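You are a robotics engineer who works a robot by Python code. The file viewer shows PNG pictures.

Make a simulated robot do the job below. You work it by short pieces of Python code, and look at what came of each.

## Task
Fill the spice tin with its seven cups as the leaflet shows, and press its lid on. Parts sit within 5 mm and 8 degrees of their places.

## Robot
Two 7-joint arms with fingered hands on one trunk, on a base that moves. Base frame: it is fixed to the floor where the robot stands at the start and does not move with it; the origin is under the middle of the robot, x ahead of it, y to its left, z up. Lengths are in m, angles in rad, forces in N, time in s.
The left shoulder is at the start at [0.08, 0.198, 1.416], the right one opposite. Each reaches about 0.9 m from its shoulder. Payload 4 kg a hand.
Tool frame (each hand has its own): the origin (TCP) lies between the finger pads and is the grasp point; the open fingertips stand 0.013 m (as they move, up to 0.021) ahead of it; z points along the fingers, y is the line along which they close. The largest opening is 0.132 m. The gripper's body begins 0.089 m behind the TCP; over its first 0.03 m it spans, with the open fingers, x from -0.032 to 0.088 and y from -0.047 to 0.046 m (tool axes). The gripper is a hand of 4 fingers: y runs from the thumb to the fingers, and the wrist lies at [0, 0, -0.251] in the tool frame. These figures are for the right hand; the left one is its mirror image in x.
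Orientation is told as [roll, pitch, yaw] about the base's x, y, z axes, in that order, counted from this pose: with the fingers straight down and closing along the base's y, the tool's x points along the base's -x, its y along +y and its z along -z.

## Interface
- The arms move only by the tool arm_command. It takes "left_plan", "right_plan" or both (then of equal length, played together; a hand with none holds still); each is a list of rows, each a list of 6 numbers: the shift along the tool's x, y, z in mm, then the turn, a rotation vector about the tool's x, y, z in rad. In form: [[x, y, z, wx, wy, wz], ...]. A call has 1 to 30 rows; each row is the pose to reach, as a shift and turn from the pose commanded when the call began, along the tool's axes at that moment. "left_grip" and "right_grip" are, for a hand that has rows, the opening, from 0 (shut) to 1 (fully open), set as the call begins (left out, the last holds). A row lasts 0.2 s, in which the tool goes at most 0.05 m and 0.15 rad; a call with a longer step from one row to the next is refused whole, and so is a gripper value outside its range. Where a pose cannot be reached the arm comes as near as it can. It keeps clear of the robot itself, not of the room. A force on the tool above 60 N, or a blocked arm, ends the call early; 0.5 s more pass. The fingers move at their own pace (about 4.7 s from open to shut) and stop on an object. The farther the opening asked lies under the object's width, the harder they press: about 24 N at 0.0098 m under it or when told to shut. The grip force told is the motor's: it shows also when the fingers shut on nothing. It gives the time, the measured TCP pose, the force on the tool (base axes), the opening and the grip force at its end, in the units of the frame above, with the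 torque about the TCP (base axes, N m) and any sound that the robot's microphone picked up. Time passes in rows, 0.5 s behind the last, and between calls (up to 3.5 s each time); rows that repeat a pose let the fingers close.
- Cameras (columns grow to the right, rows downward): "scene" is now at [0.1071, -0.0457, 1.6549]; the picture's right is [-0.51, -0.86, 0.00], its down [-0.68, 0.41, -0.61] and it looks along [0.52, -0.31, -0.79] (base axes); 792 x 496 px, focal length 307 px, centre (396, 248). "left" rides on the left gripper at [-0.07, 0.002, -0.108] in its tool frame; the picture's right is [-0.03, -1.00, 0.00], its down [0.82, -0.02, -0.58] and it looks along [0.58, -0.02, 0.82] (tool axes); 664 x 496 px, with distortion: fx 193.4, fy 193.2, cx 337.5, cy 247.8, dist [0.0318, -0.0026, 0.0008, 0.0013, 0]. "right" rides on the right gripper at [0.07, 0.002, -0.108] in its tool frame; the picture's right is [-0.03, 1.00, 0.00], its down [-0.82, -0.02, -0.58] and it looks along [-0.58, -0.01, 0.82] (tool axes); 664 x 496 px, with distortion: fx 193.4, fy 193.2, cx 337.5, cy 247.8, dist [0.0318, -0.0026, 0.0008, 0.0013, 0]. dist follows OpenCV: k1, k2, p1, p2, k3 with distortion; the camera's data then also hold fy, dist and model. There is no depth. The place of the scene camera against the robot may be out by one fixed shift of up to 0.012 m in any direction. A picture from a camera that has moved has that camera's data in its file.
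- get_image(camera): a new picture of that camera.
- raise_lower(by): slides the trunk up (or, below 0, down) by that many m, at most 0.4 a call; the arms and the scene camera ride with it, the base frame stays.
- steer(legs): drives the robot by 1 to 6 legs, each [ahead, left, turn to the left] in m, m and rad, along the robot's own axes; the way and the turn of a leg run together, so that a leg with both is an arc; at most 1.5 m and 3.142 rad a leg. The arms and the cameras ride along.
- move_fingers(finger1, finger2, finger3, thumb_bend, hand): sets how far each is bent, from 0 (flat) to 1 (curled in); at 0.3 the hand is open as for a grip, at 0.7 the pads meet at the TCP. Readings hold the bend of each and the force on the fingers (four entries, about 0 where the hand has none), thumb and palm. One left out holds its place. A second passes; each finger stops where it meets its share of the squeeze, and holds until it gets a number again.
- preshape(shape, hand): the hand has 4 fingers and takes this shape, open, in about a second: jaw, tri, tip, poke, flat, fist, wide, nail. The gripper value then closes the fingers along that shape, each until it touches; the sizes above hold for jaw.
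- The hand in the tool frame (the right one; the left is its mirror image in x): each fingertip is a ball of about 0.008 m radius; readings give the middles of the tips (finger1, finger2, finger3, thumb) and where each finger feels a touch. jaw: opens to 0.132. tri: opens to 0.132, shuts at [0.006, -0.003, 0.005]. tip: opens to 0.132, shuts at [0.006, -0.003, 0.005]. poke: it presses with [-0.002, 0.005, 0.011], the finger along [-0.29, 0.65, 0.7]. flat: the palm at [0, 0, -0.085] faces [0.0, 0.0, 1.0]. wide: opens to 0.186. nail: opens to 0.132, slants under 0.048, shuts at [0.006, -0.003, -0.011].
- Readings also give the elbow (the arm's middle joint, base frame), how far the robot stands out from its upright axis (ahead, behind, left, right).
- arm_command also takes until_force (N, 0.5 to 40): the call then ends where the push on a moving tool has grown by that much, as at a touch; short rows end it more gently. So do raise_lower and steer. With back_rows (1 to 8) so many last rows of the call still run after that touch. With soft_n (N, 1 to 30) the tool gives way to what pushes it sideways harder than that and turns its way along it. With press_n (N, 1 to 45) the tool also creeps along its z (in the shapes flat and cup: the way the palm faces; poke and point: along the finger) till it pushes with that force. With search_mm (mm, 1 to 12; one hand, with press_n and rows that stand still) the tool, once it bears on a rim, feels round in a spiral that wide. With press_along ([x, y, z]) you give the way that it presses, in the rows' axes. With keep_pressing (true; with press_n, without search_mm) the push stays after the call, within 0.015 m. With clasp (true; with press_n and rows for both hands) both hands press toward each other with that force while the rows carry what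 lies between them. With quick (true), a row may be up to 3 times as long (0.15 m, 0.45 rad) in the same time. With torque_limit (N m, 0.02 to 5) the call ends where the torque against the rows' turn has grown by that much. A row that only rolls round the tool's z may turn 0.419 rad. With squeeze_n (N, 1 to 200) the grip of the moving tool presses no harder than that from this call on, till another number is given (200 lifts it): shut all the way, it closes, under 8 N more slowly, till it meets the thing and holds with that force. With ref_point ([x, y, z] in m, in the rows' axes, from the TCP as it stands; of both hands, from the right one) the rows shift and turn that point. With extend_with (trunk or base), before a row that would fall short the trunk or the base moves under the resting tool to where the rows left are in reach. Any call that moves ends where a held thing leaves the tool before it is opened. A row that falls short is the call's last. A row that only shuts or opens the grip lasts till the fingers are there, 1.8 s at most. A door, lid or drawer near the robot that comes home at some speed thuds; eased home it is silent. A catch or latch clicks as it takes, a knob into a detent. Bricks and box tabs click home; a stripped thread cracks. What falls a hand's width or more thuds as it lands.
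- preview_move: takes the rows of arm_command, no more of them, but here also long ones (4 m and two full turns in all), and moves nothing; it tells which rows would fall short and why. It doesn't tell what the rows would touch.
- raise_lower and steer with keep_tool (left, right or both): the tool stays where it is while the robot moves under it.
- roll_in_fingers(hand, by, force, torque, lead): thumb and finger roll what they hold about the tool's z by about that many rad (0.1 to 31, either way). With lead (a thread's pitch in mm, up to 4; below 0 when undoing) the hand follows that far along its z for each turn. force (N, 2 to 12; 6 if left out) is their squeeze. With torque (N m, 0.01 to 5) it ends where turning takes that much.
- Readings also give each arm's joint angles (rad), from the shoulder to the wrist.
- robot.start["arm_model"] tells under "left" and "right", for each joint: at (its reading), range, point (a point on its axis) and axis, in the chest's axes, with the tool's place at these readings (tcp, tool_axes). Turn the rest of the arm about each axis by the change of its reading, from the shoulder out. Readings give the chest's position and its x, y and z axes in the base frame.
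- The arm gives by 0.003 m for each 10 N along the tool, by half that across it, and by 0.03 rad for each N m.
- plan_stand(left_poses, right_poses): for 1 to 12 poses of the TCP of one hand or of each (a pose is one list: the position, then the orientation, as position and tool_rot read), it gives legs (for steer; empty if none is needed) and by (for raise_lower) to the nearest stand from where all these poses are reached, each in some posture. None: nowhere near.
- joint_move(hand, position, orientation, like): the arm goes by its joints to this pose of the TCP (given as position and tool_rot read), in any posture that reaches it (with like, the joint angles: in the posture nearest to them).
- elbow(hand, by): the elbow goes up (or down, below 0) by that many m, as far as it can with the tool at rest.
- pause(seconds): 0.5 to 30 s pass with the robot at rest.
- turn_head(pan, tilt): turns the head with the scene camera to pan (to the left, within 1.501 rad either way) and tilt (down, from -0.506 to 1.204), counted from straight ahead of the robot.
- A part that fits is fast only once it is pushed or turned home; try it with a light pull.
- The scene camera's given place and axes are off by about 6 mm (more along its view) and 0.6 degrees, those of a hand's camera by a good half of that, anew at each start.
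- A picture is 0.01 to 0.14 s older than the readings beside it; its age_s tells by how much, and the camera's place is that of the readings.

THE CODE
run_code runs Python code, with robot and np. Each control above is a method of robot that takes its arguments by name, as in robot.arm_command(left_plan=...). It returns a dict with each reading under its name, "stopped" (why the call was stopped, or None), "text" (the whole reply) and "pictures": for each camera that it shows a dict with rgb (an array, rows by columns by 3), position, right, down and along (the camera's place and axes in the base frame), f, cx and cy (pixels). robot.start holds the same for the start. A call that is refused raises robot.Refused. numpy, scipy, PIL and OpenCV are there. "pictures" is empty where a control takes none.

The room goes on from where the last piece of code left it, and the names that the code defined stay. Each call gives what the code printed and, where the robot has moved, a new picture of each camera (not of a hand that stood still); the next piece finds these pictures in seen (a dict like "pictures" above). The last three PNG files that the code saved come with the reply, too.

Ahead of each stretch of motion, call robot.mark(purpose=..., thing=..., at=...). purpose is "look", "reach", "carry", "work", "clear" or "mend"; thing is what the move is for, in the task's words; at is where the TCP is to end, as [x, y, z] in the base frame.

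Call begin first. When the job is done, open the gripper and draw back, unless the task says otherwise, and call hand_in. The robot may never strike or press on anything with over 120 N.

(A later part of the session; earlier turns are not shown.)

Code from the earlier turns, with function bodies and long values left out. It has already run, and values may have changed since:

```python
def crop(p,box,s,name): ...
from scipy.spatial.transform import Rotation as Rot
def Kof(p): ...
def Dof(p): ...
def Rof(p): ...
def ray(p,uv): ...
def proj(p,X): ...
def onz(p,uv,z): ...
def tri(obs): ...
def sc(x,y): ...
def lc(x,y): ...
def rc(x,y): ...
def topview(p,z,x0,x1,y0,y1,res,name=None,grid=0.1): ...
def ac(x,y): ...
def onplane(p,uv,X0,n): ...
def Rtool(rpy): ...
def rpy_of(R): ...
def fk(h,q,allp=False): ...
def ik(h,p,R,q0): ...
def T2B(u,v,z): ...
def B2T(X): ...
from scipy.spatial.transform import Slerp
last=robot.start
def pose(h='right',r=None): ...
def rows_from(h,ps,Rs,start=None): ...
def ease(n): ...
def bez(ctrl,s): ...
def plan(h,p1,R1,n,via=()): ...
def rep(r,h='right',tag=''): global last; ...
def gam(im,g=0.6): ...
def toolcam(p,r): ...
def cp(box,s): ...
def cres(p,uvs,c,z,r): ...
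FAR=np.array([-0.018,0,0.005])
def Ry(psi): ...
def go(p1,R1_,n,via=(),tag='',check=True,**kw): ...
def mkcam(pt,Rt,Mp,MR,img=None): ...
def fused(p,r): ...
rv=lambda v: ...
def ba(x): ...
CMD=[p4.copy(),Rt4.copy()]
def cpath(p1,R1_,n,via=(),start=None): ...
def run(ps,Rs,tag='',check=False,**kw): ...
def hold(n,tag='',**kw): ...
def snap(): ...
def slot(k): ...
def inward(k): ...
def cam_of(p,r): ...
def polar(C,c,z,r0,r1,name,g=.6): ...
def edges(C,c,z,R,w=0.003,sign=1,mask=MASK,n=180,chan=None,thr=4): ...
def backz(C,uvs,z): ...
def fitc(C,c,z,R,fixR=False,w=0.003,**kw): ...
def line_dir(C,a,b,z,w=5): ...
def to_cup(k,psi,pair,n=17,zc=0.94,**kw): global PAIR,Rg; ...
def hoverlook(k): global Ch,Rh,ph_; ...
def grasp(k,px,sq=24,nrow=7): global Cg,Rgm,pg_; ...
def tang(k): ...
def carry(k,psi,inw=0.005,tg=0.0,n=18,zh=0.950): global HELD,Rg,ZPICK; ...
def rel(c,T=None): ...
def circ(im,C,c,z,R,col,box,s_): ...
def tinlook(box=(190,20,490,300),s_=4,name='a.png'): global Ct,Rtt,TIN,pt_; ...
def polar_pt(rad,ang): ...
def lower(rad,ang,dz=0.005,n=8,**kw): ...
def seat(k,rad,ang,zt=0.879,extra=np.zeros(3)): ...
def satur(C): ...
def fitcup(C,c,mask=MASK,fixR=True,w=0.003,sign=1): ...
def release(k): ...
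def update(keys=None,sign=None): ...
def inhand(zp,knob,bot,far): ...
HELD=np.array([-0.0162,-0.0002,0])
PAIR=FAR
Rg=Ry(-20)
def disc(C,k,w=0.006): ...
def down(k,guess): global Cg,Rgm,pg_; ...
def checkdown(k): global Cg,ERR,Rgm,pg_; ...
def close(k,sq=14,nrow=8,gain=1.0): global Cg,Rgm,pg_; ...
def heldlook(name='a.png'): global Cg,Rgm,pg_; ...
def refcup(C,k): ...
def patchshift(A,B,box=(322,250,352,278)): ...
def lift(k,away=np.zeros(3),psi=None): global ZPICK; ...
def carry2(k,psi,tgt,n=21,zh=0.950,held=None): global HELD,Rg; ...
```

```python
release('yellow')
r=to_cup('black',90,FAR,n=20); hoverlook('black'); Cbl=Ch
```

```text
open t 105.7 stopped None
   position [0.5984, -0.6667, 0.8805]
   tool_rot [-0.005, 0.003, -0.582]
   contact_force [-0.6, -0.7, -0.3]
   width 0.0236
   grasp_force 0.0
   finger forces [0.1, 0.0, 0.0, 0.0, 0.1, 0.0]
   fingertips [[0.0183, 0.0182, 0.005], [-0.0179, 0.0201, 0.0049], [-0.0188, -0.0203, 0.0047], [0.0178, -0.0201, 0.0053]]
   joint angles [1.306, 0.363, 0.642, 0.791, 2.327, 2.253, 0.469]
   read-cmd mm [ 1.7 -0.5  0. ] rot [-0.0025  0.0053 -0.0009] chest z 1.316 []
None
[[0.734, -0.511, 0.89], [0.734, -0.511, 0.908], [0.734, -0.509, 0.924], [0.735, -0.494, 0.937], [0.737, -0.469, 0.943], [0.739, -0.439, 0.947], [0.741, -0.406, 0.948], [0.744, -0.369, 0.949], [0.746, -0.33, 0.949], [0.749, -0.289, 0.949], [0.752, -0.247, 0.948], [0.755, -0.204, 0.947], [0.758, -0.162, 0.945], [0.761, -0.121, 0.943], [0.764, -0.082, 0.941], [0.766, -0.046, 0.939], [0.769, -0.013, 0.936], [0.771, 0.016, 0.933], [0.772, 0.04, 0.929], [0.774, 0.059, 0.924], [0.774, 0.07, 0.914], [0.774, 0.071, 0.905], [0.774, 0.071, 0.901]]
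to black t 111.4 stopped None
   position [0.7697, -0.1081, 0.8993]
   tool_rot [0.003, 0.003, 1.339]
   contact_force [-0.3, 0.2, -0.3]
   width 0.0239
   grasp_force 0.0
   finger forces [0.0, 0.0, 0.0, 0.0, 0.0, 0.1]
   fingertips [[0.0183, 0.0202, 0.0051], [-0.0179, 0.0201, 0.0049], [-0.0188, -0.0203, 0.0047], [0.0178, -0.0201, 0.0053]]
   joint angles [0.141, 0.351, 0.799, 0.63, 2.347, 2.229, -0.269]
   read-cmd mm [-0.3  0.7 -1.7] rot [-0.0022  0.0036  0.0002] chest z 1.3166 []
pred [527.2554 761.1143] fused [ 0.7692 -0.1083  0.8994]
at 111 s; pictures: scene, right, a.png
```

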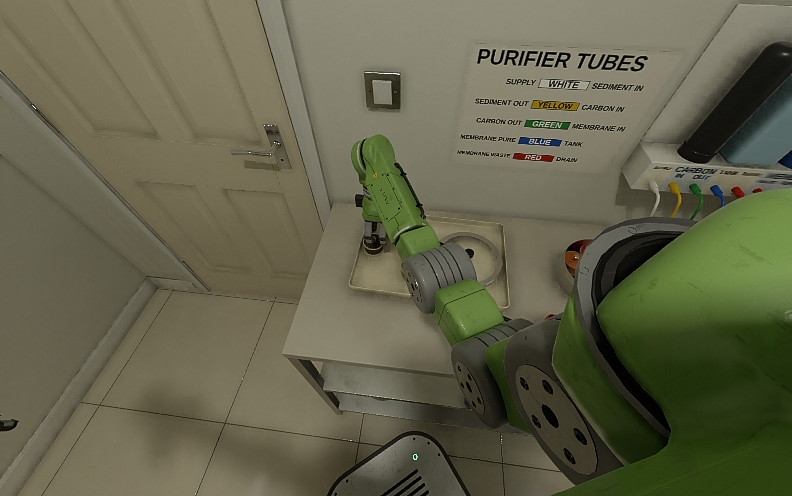

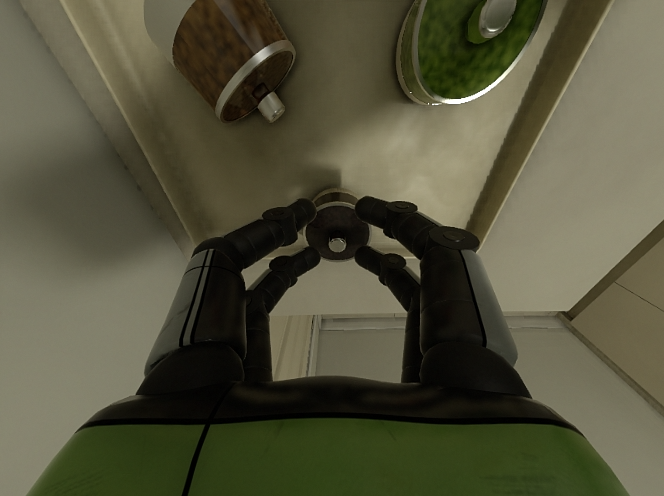

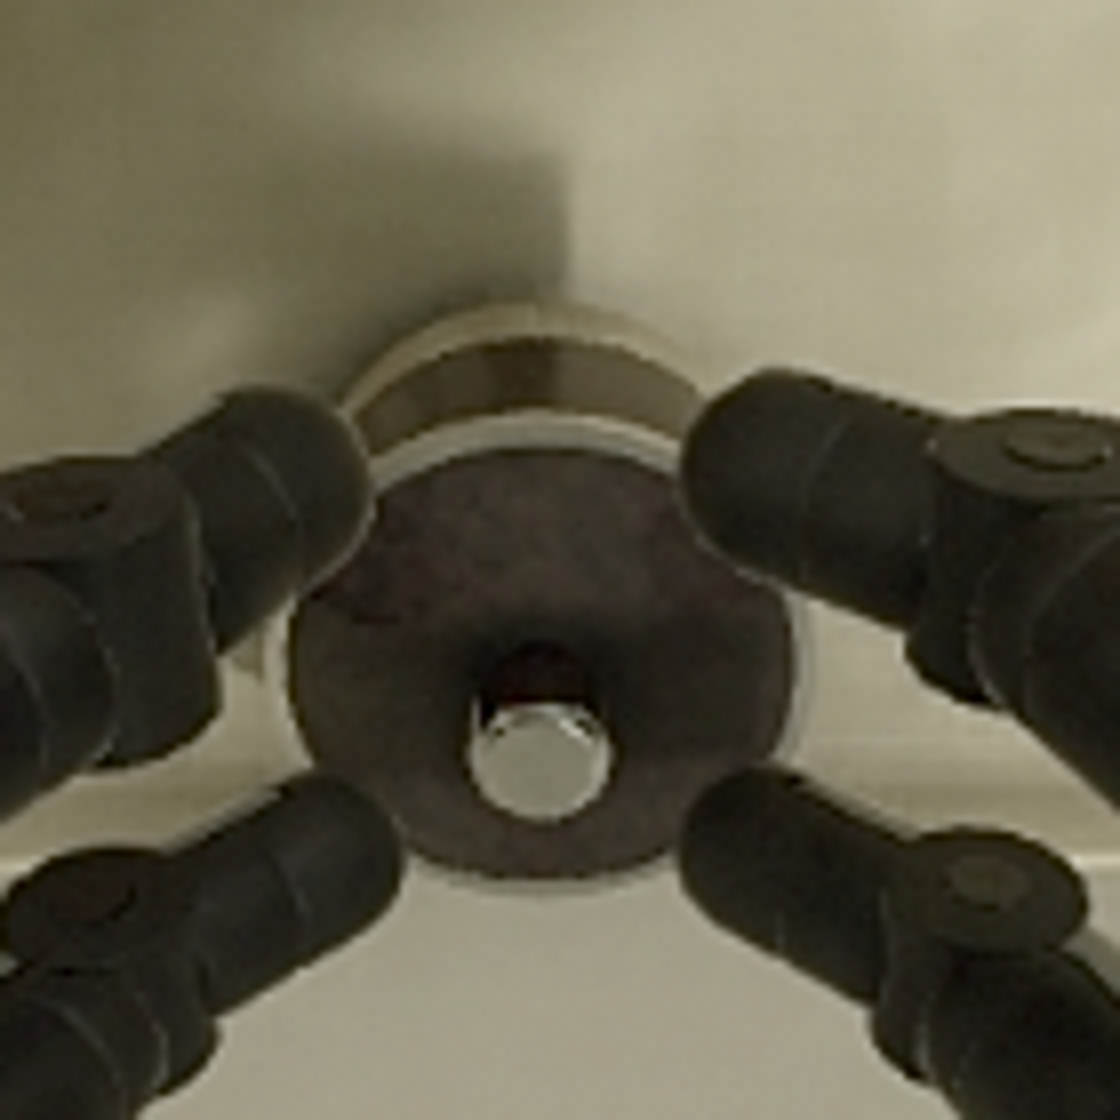

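```python
down('black',(540,769))
```

```text
by knob [ 0.7732 -0.0901  0.88  ]
disc black (array([ 0.773 , -0.0907]), np.float64(0.027024977671806706), 58, 0.1)
down t 112.8 stopped None
   position [0.77, -0.1075, 0.881]
   tool_rot [0.003, 0.003, 1.339]
   contact_force [0.2, 0.4, 0.8]
   width 0.0239
   grasp_force 0.1
   finger forces [0.0, 0.1, 0.0, 0.0, 0.0, 0.1]
   fingertips [[0.0183, 0.0202, 0.0051], [-0.0179, 0.0201, 0.0049], [-0.0188, -0.0203, 0.0047], [0.0178, -0.0201, 0.0053]]
   joint angles [0.14, 0.353, 0.752, 0.644, 2.381, 2.175, -0.234]
   read-cmd mm [ 0.6  1.3 -0.6] rot [-0.0022  0.0036  0.0002] chest z 1.3166 []
disc black (array([ 0.7746, -0.0905]), np.float64(0.02705706184383636), 64, 0.1)
tcp [ 0.7696 -0.1072  0.8812] knob minus pinch, tool mm [ 0.6 -1.1  1.7] None
at 113 s; pictures: scene, right, a.png
```

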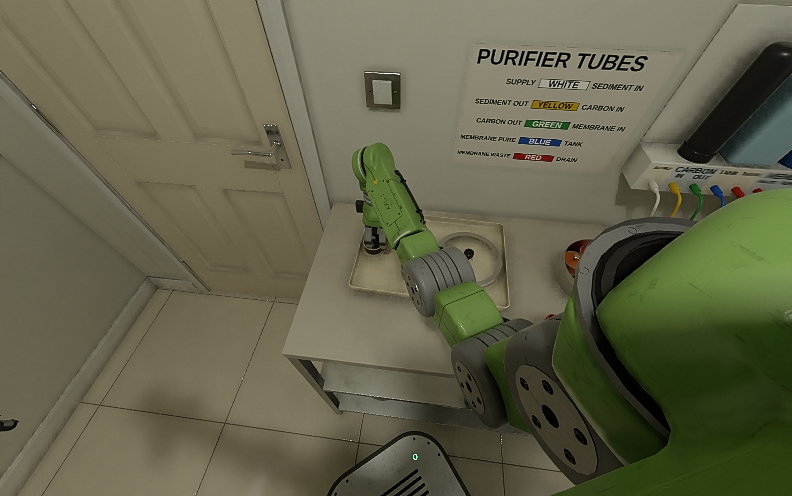

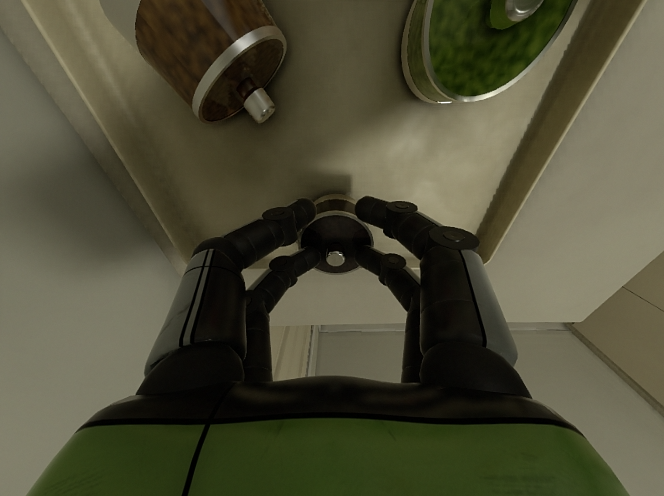

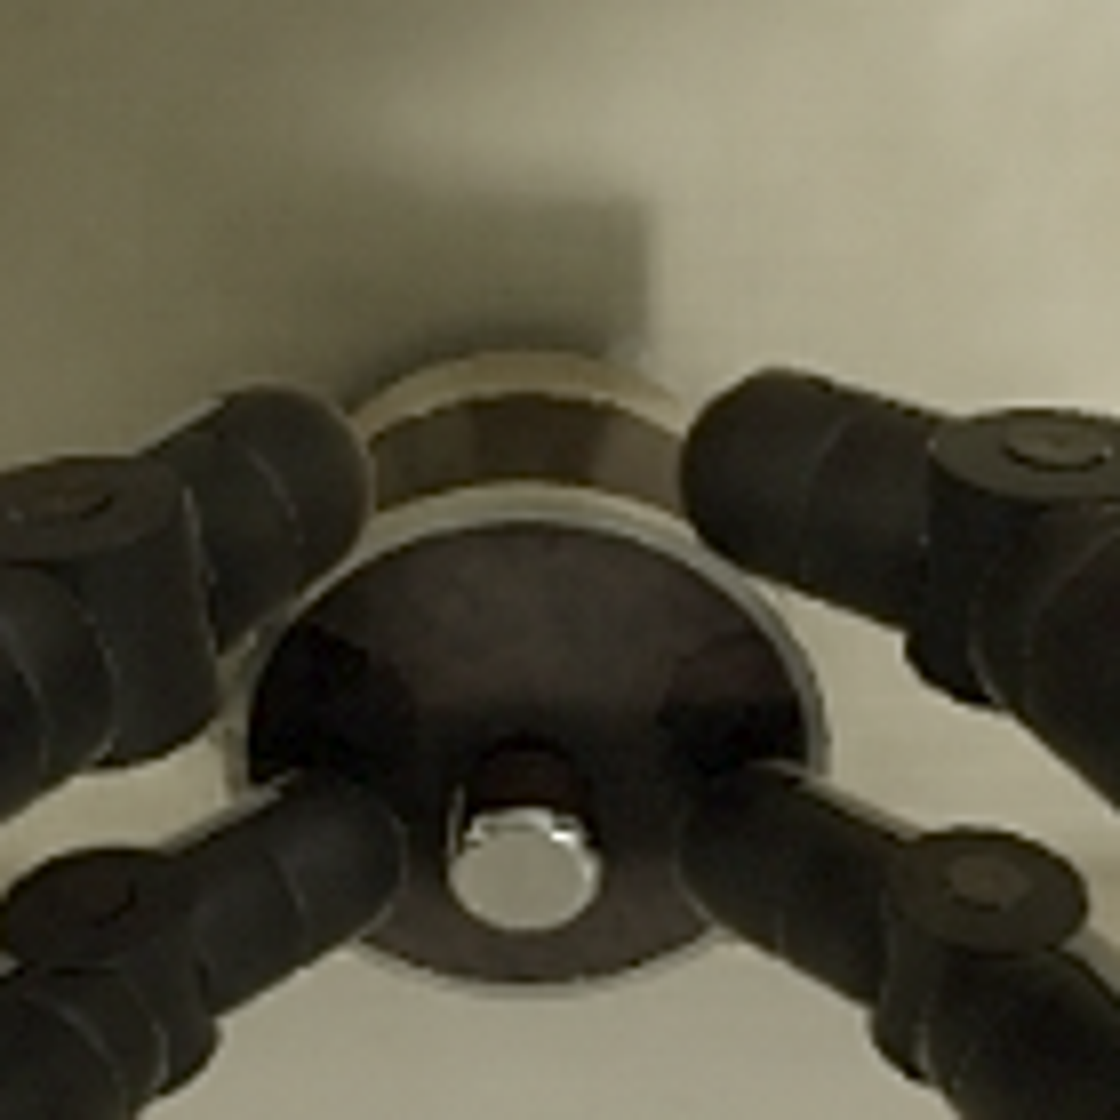

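```python
Cbl2=Cg
ERR=np.array([0.0010,-0.0011,0.0011])
close('black')
```

```text
close t 114.5 stopped None
   position [0.7702, -0.11, 0.8795]
   tool_rot [0.003, 0.003, 1.339]
   contact_force [0.6, -0.4, 0.0]
   width 0.0025
   grasp_force 3.1
   finger forces [0.0, 3.1, 3.6, 0.0, 0.0, 0.0]
   fingertips [[0.0183, 0.0067, 0.0046], [-0.0182, 0.0142, 0.0048], [-0.0182, -0.0116, 0.0052], [0.0183, -0.0067, 0.0057]]
   joint angles [0.143, 0.356, 0.745, 0.642, 2.384, 2.168, -0.234]
   read-cmd mm [ 0.1 -0.1 -1. ] rot [-0.0022  0.0036  0.0002] chest z 1.3166 []
now [ 0.7704 -0.1096  0.8794] [None, [-0.0196, 0.0076, 0.0051], [-0.0193, -0.0059, 0.0062], None]
at 115 s; pictures: scene, right, a.png
```

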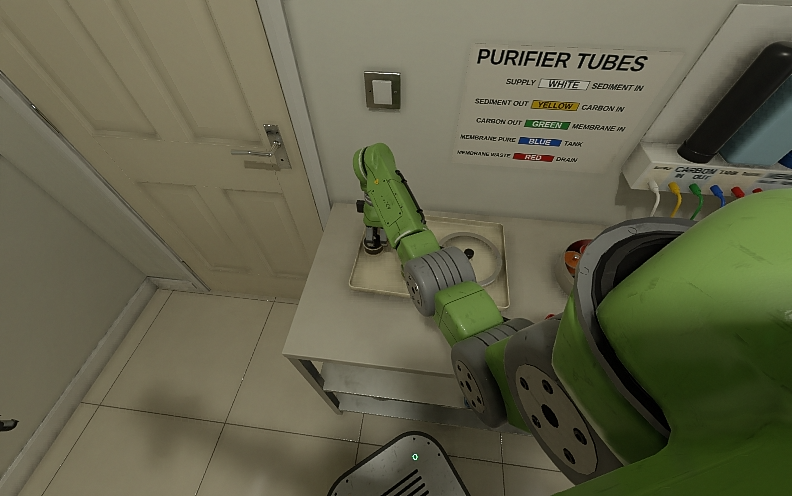

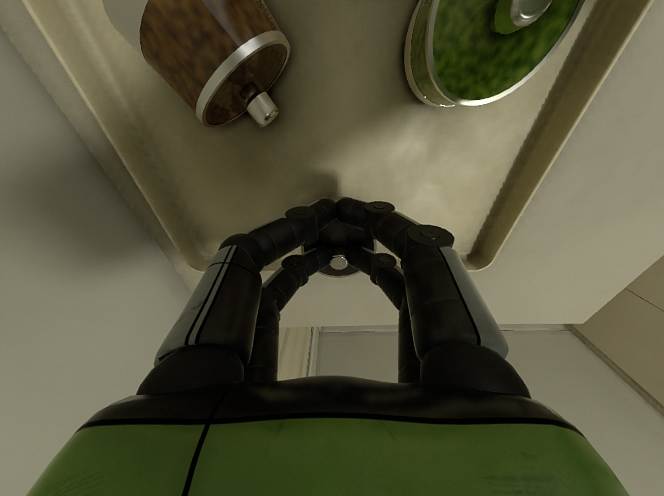

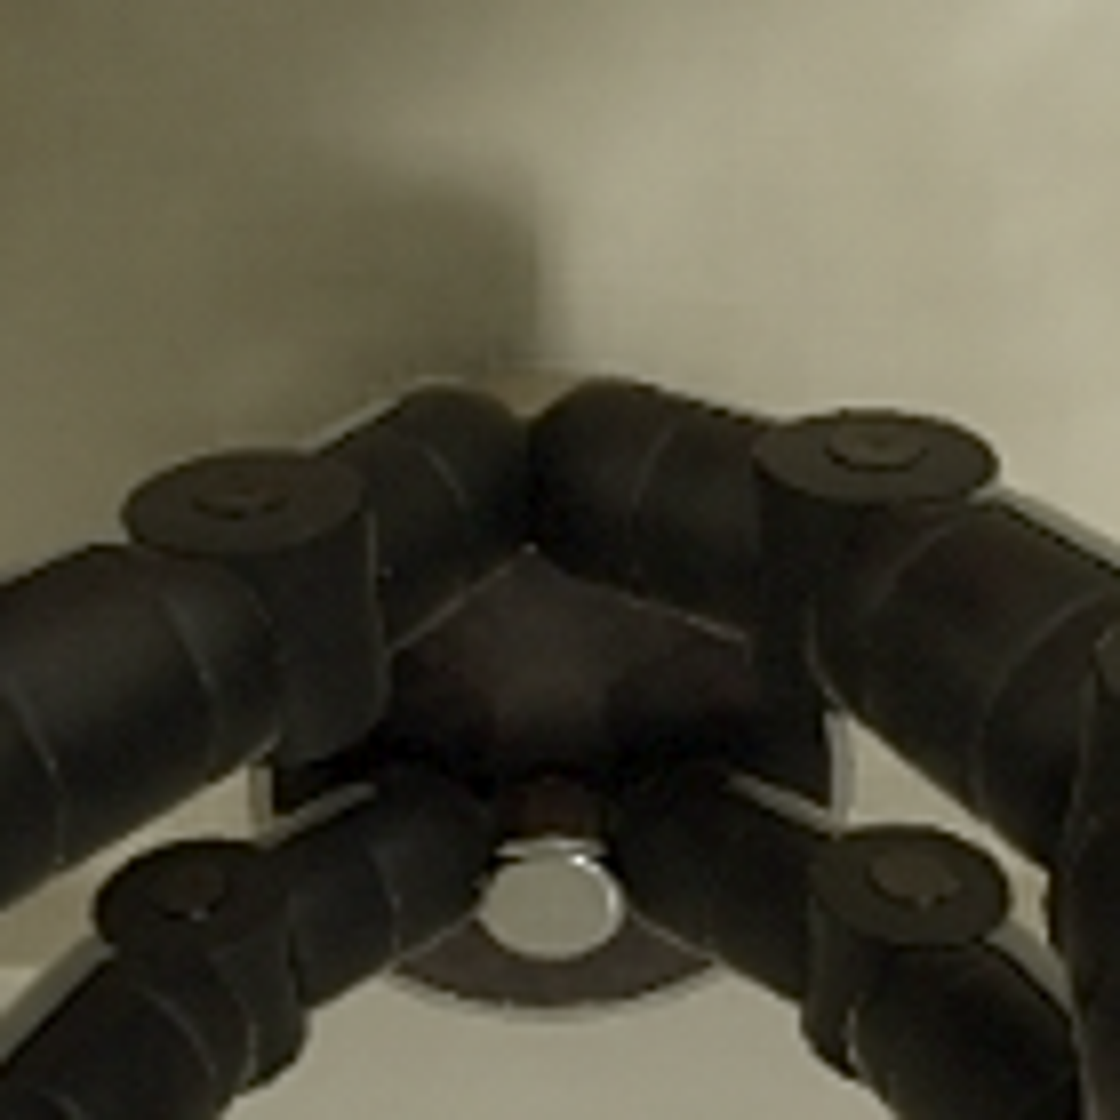

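```python
robot.mark(purpose="mend",thing="black cup",at=list(map(float,pg_+Rgm@[-0.0015,0,0])))
r=run([CMD[0]]*2+[CMD[0]+Rgm@[-0.0009,0.0006,0]]*2,[Rg]*4,tag='loosen',right_grip=0.16)
checkdown('black')
```

```text
loosen t 116.1 stopped None
   position [0.7698, -0.1097, 0.8799]
   tool_rot [0.003, 0.003, 1.339]
   contact_force [-1.1, 0.3, -0.5]
   width 0.0198
   grasp_force 0.0
   finger forces [0.0, 0.0, 0.0, 0.0, 0.1, 0.0]
   fingertips [[0.0177, 0.0182, 0.0053], [-0.0184, 0.0189, 0.005], [-0.0174, -0.0188, 0.0046], [0.0182, -0.0182, 0.0051]]
   joint angles [0.143, 0.354, 0.747, 0.642, 2.384, 2.169, -0.234]
   read-cmd mm [ 0.1 -0.8 -0.6] rot [-0.0022  0.0036  0.0002] chest z 1.3166 []
disc black (array([ 0.7738, -0.0909]), np.float64(0.02694536308517364), 79, 0.1)
tcp [ 0.77   -0.1093  0.8798] knob minus pinch, tool mm [-0.7  0.6  0.2] None
at 116 s; pictures: scene, right, a.png
```

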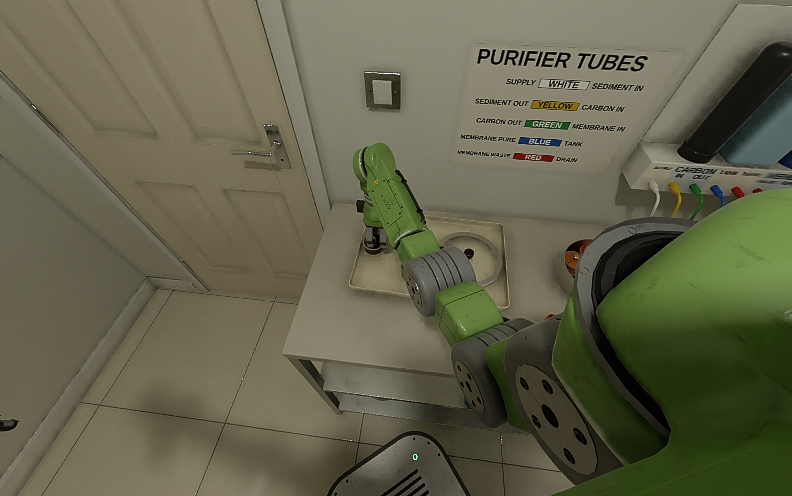

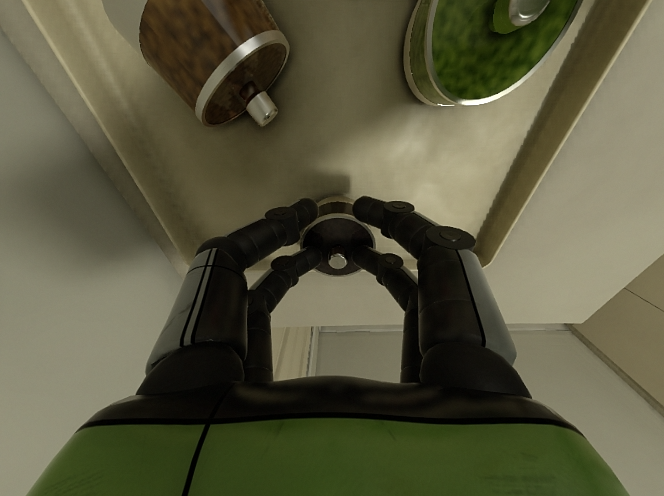

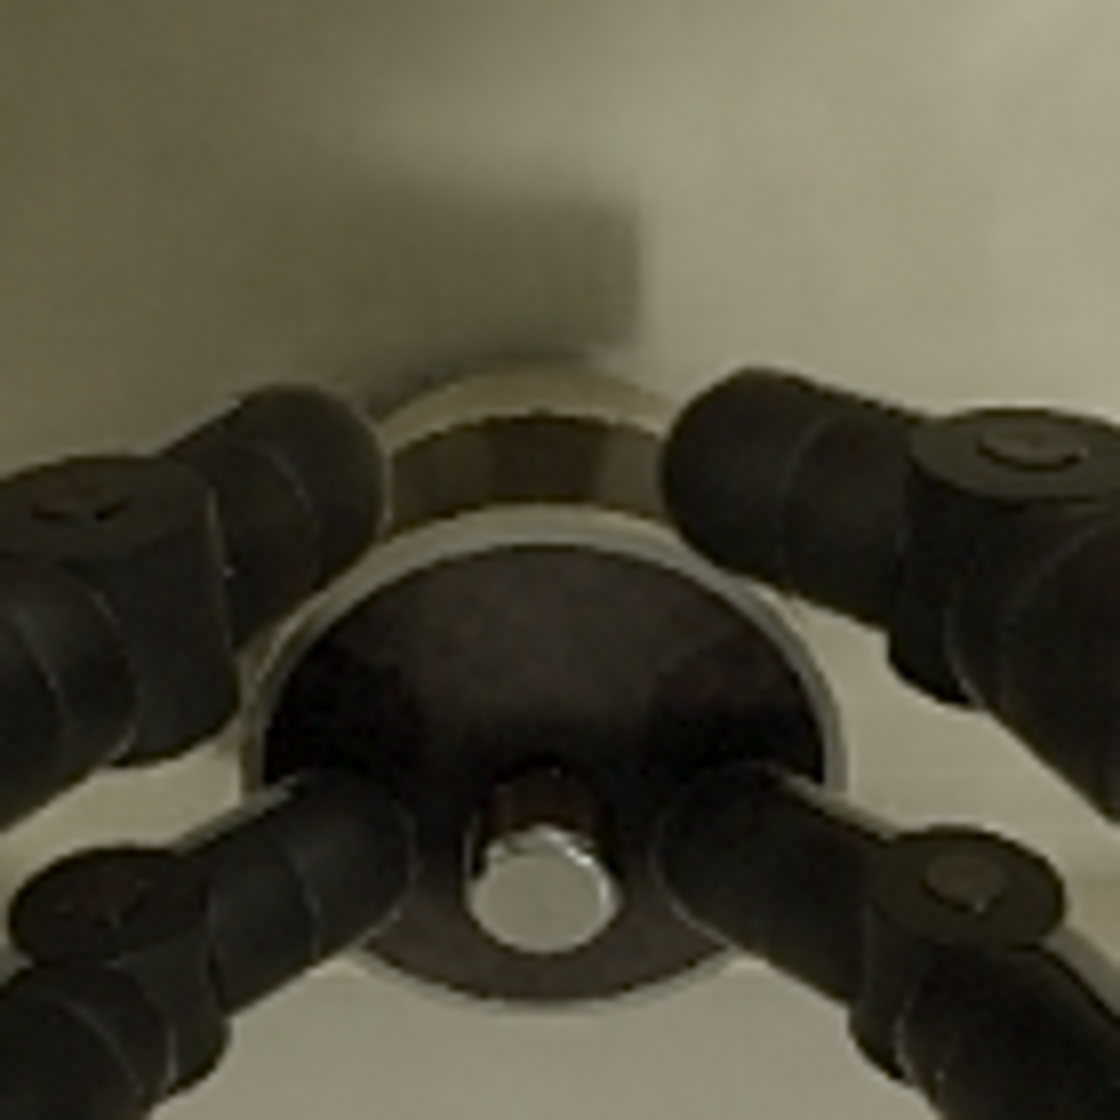

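```python
robot.mark(purpose="reach",thing="black cup",at=list(map(float,pg_)))
ERR=np.array([0,-0.0002,0.]); close('black',nrow=6)
r=last; print(r['right_finger forces'])
if min(r['right_finger forces'][1:3])<2: r=rep(robot.pause(seconds=0.7),tag='wait'); heldlook()
crop(gam(Cg['rgb'],.7),(270,150,410,290),8,'b.png')
assert min(last['right_finger forces'][1:3])>1.6
lift('black',psi=115)
```

```text
close t 118.1 stopped None
   position [0.7698, -0.1098, 0.8798]
   tool_rot [0.003, 0.003, 1.339]
   contact_force [0.5, -0.2, -0.2]
   width 0.0018
   grasp_force 3.4
   finger forces [0.0, 3.2, 3.2, 0.1, 0.0, 0.1]
   fingertips [[0.0182, 0.007, 0.0047], [-0.0175, 0.0142, 0.0051], [-0.0185, -0.0121, 0.0046], [0.0181, -0.0056, 0.0043]]
   joint angles [0.143, 0.354, 0.747, 0.642, 2.384, 2.169, -0.234]
   read-cmd mm [ 0.1 -0.9 -0.7] rot [-0.0022  0.0036  0.0002] chest z 1.3166 []
now [ 0.77   -0.1094  0.8797] [None, [-0.0188, 0.008, 0.0061], [-0.0184, -0.0063, 0.0061], None]
[0.0, 3.2, 3.2, 0.1, 0.0, 0.1]
lift t 119.3 stopped None
   position [0.7707, -0.1093, 0.8987]
   tool_rot [0.003, 0.003, 1.339]
   contact_force [0.0, 0.3, -0.7]
   width 0.0021
   grasp_force 2.7
   finger forces [0.1, 3.1, 3.0, 0.0, 0.0, 0.0]
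   fingertips [[0.0182, 0.007, 0.0047], [-0.0175, 0.0142, 0.0051], [-0.0184, -0.0125, 0.0058], [0.0181, -0.0056, 0.0043]]
   joint angles [0.141, 0.353, 0.796, 0.634, 2.346, 2.231, -0.271]
   read-cmd mm [ 1.  -0.4 -1.8] rot [-0.0022  0.0036  0.0002] chest z 1.3166 []
now [ 0.7708 -0.1091  0.8986] [None, [-0.0195, 0.0079, 0.0062], [-0.019, -0.0057, 0.0058], None]
shift px (array([ 0.   , -0.125]), 0.98)
at 119 s; pictures: scene, right, b.png, a.png
```

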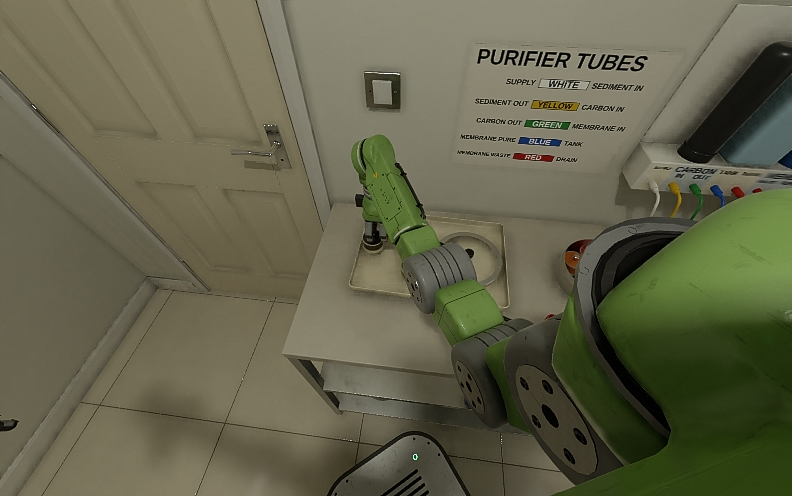

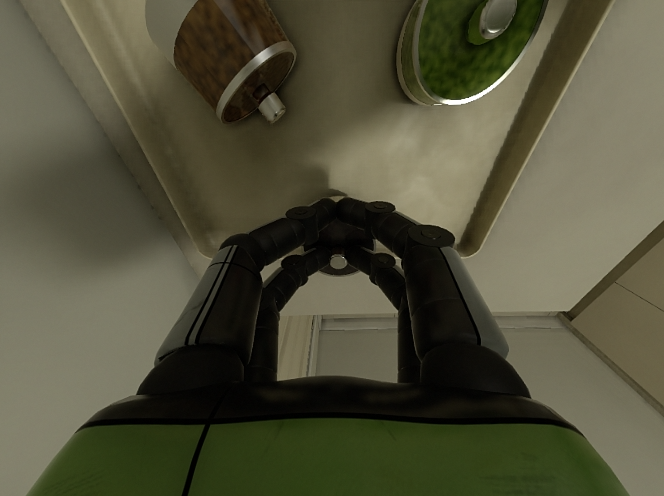

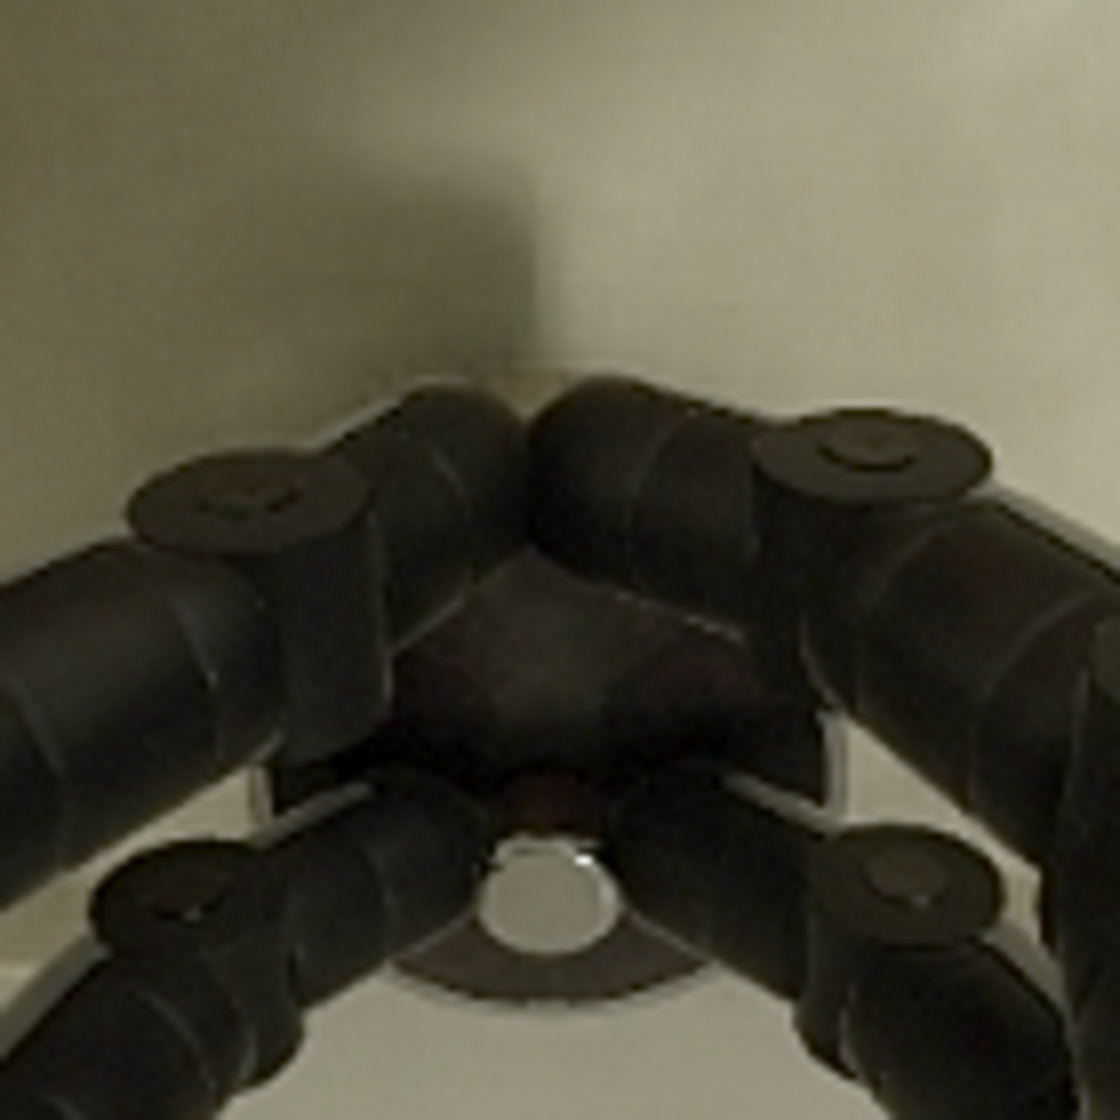

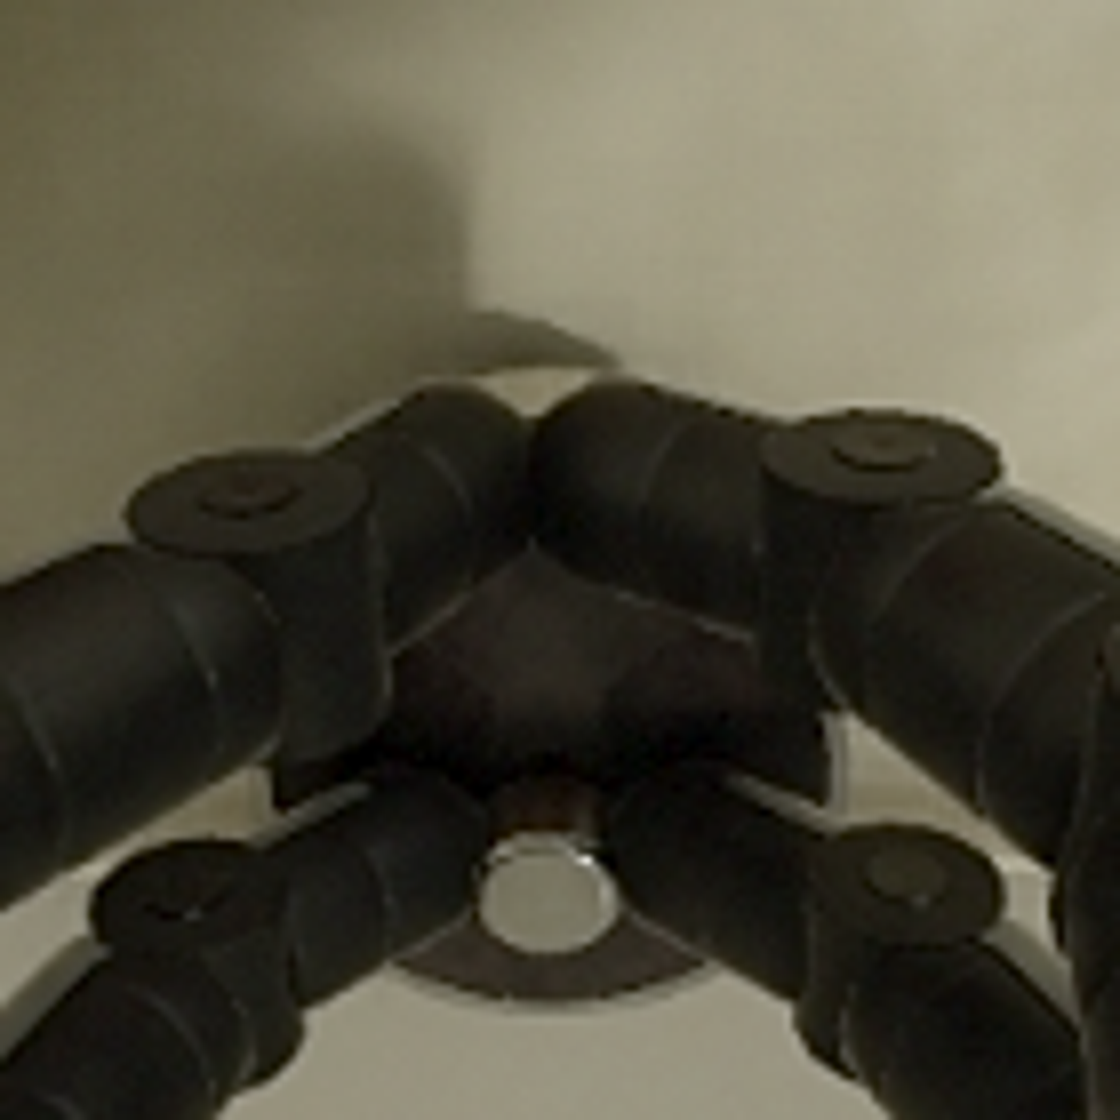

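```python
r=carry2('black',116,polar_pt(57,125),n=22,held=[-0.0189,0.0009,0]); update(['orange','red','yellow'])
```

```text
carry black t 125.5 stopped None
   position [0.5947, -0.6413, 0.9498]
   tool_rot [0.004, -0.002, 1.794]
   contact_force [-0.8, -0.6, 0.1]
   width 0.0019
   grasp_force 2.6
   finger forces [0.1, 2.9, 3.0, 0.1, 0.0, 0.0]
   fingertips [[0.0182, 0.007, 0.0047], [-0.0175, 0.0142, 0.0051], [-0.0184, -0.0125, 0.0058], [0.0181, -0.0056, 0.0043]]
   joint angles [1.279, 0.176, 1.274, 0.351, 2.321, 2.267, -1.888]
   read-cmd mm [-1.7 -0.2 -0.2] rot [0.0011 0.0043 0.0014] chest z 1.3168 []
tin [ 0.612  -0.6761] R 0.0903 dz -0.0007 86 0.09 tcp [ 0.5953 -0.6415  0.9493]
floor (array([ 0.6141, -0.6759]), 0.09, 88, 0.37)
held at (57.3, 125.8)
orange knob pred [335. 709.]
red knob pred [249. 410.]
white knob pred [480. 130.]
yellow knob pred [537. 542.]
shift px (array([-0.125,  0.   ]), 0.94)
orange 0.0272 (49, 0.1) (60.1, 60.1)
red 0.0269 (90, 0.1) (58.9, 1.3)
yellow 0.0273 (90, 0.19) (0.8, -3.5)
at 126 s; pictures: scene, right, a.png, b.png
```

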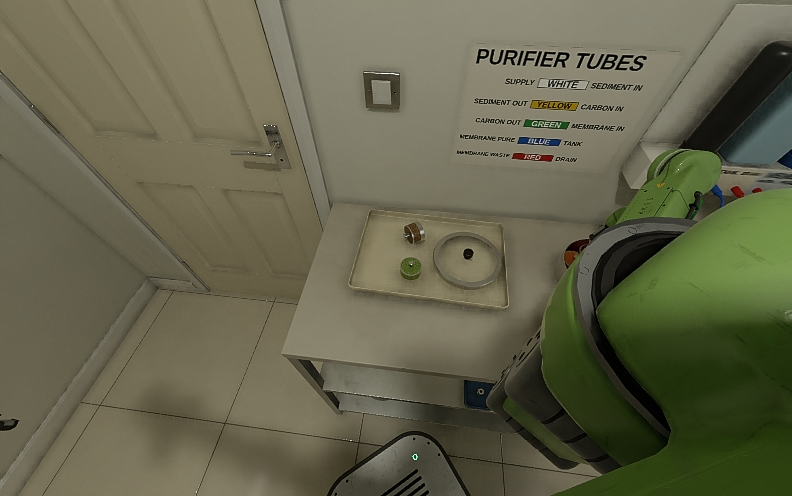

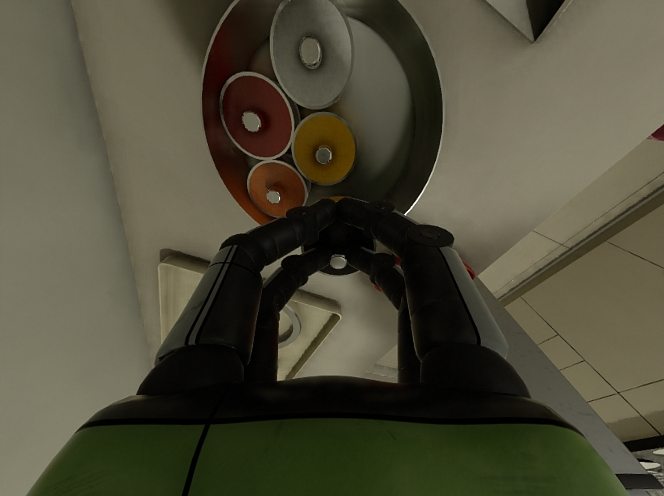

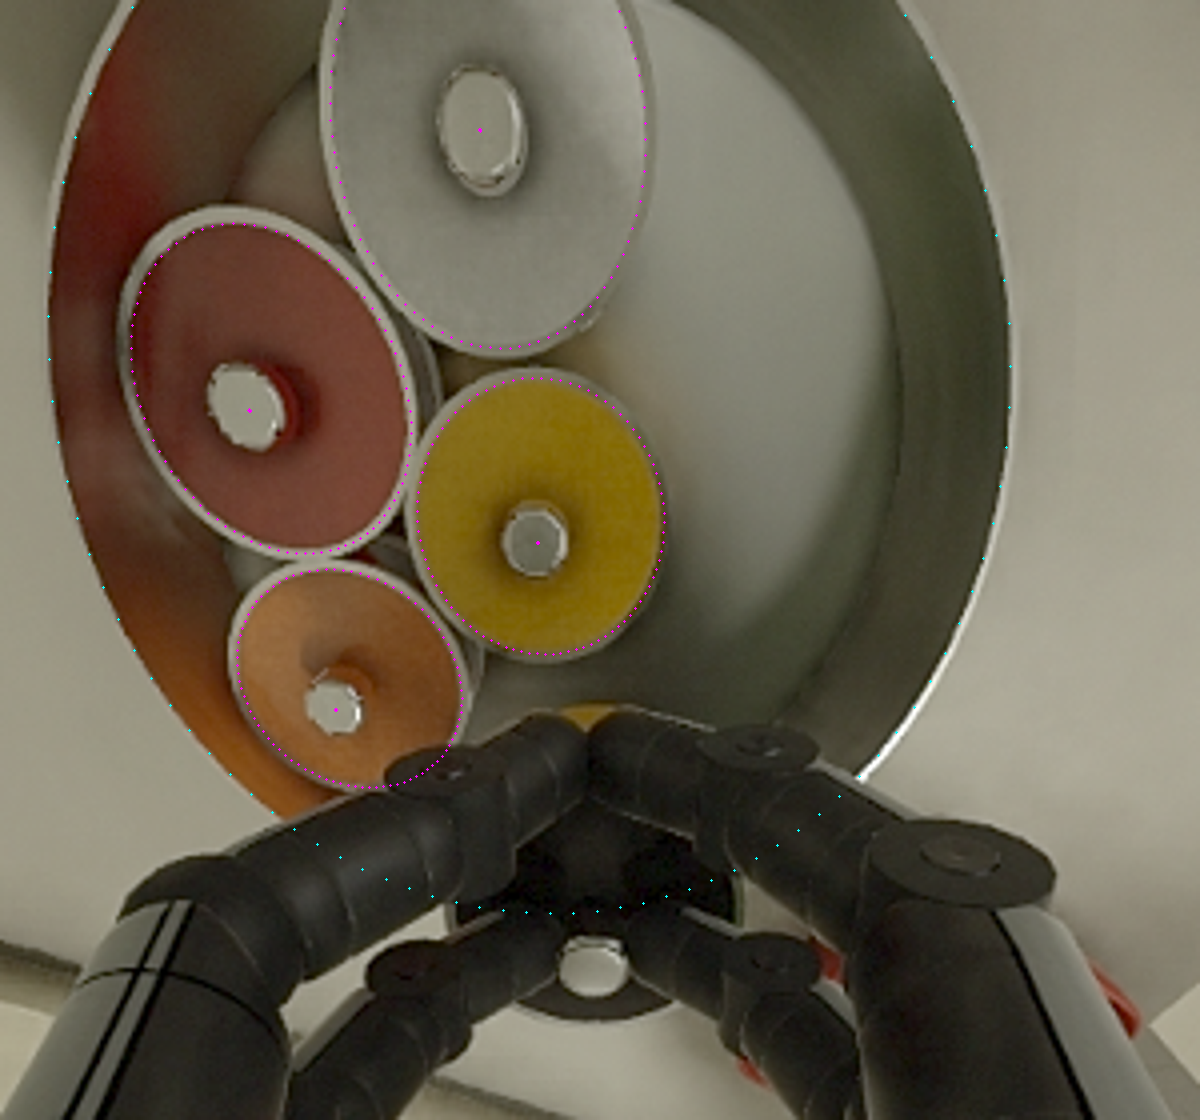

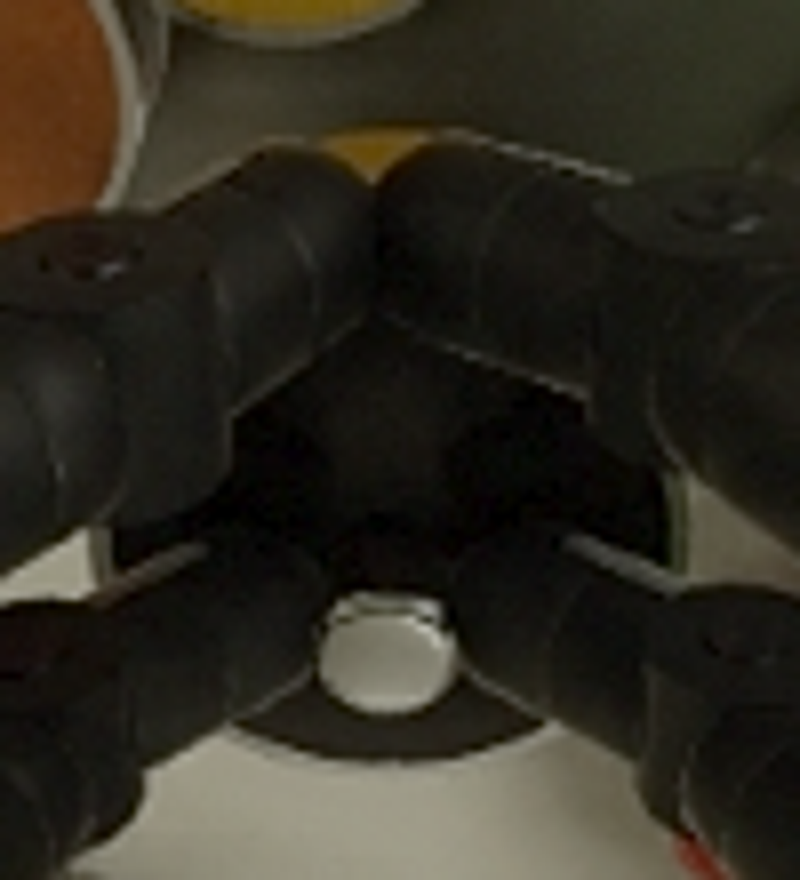

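```python
r=lower(58.3,124,dz=0.044,n=5); update(['orange','red','yellow'])
```

```text
d [ 0.0013  0.0016 -0.0256]
lower t 127.4 stopped None
   position [0.5986, -0.6391, 0.9239]
   tool_rot [0.005, -0.004, 1.794]
   contact_force [-0.6, -0.1, -0.1]
   width 0.0026
   grasp_force 2.5
   finger forces [0.1, 2.9, 3.0, 0.0, 0.1, 0.1]
   fingertips [[0.0184, 0.0079, 0.0038], [-0.0175, 0.0142, 0.0051], [-0.0184, -0.0125, 0.0058], [0.0181, -0.0056, 0.0043]]
   joint angles [1.272, 0.166, 1.21, 0.386, 2.361, 2.203, -1.84]
   read-cmd mm [ 0.9  0.4 -0.5] rot [0.0028 0.0058 0.0014] chest z 1.3168 []
tin [ 0.6135 -0.6759] R 0.0902 dz -0.0003 75 0.01 tcp [ 0.5993 -0.6389  0.9244]
floor (array([ 0.6154, -0.6759]), 0.09, 71, 0.48)
held at (58.7, 122.6)
orange knob pred [386. 618.]
red knob pred [303. 360.]
white knob pred [509. 107.]
yellow knob pred [558. 479.]
orange 0.0273 (47, 0.09) (60.1, 60.1)
red 0.027 (90, 0.1) (58.9, 1.3)
yellow 0.0274 (72, 0.17) (0.8, 6.6)
at 127 s; pictures: scene, right, a.png, b.png
```

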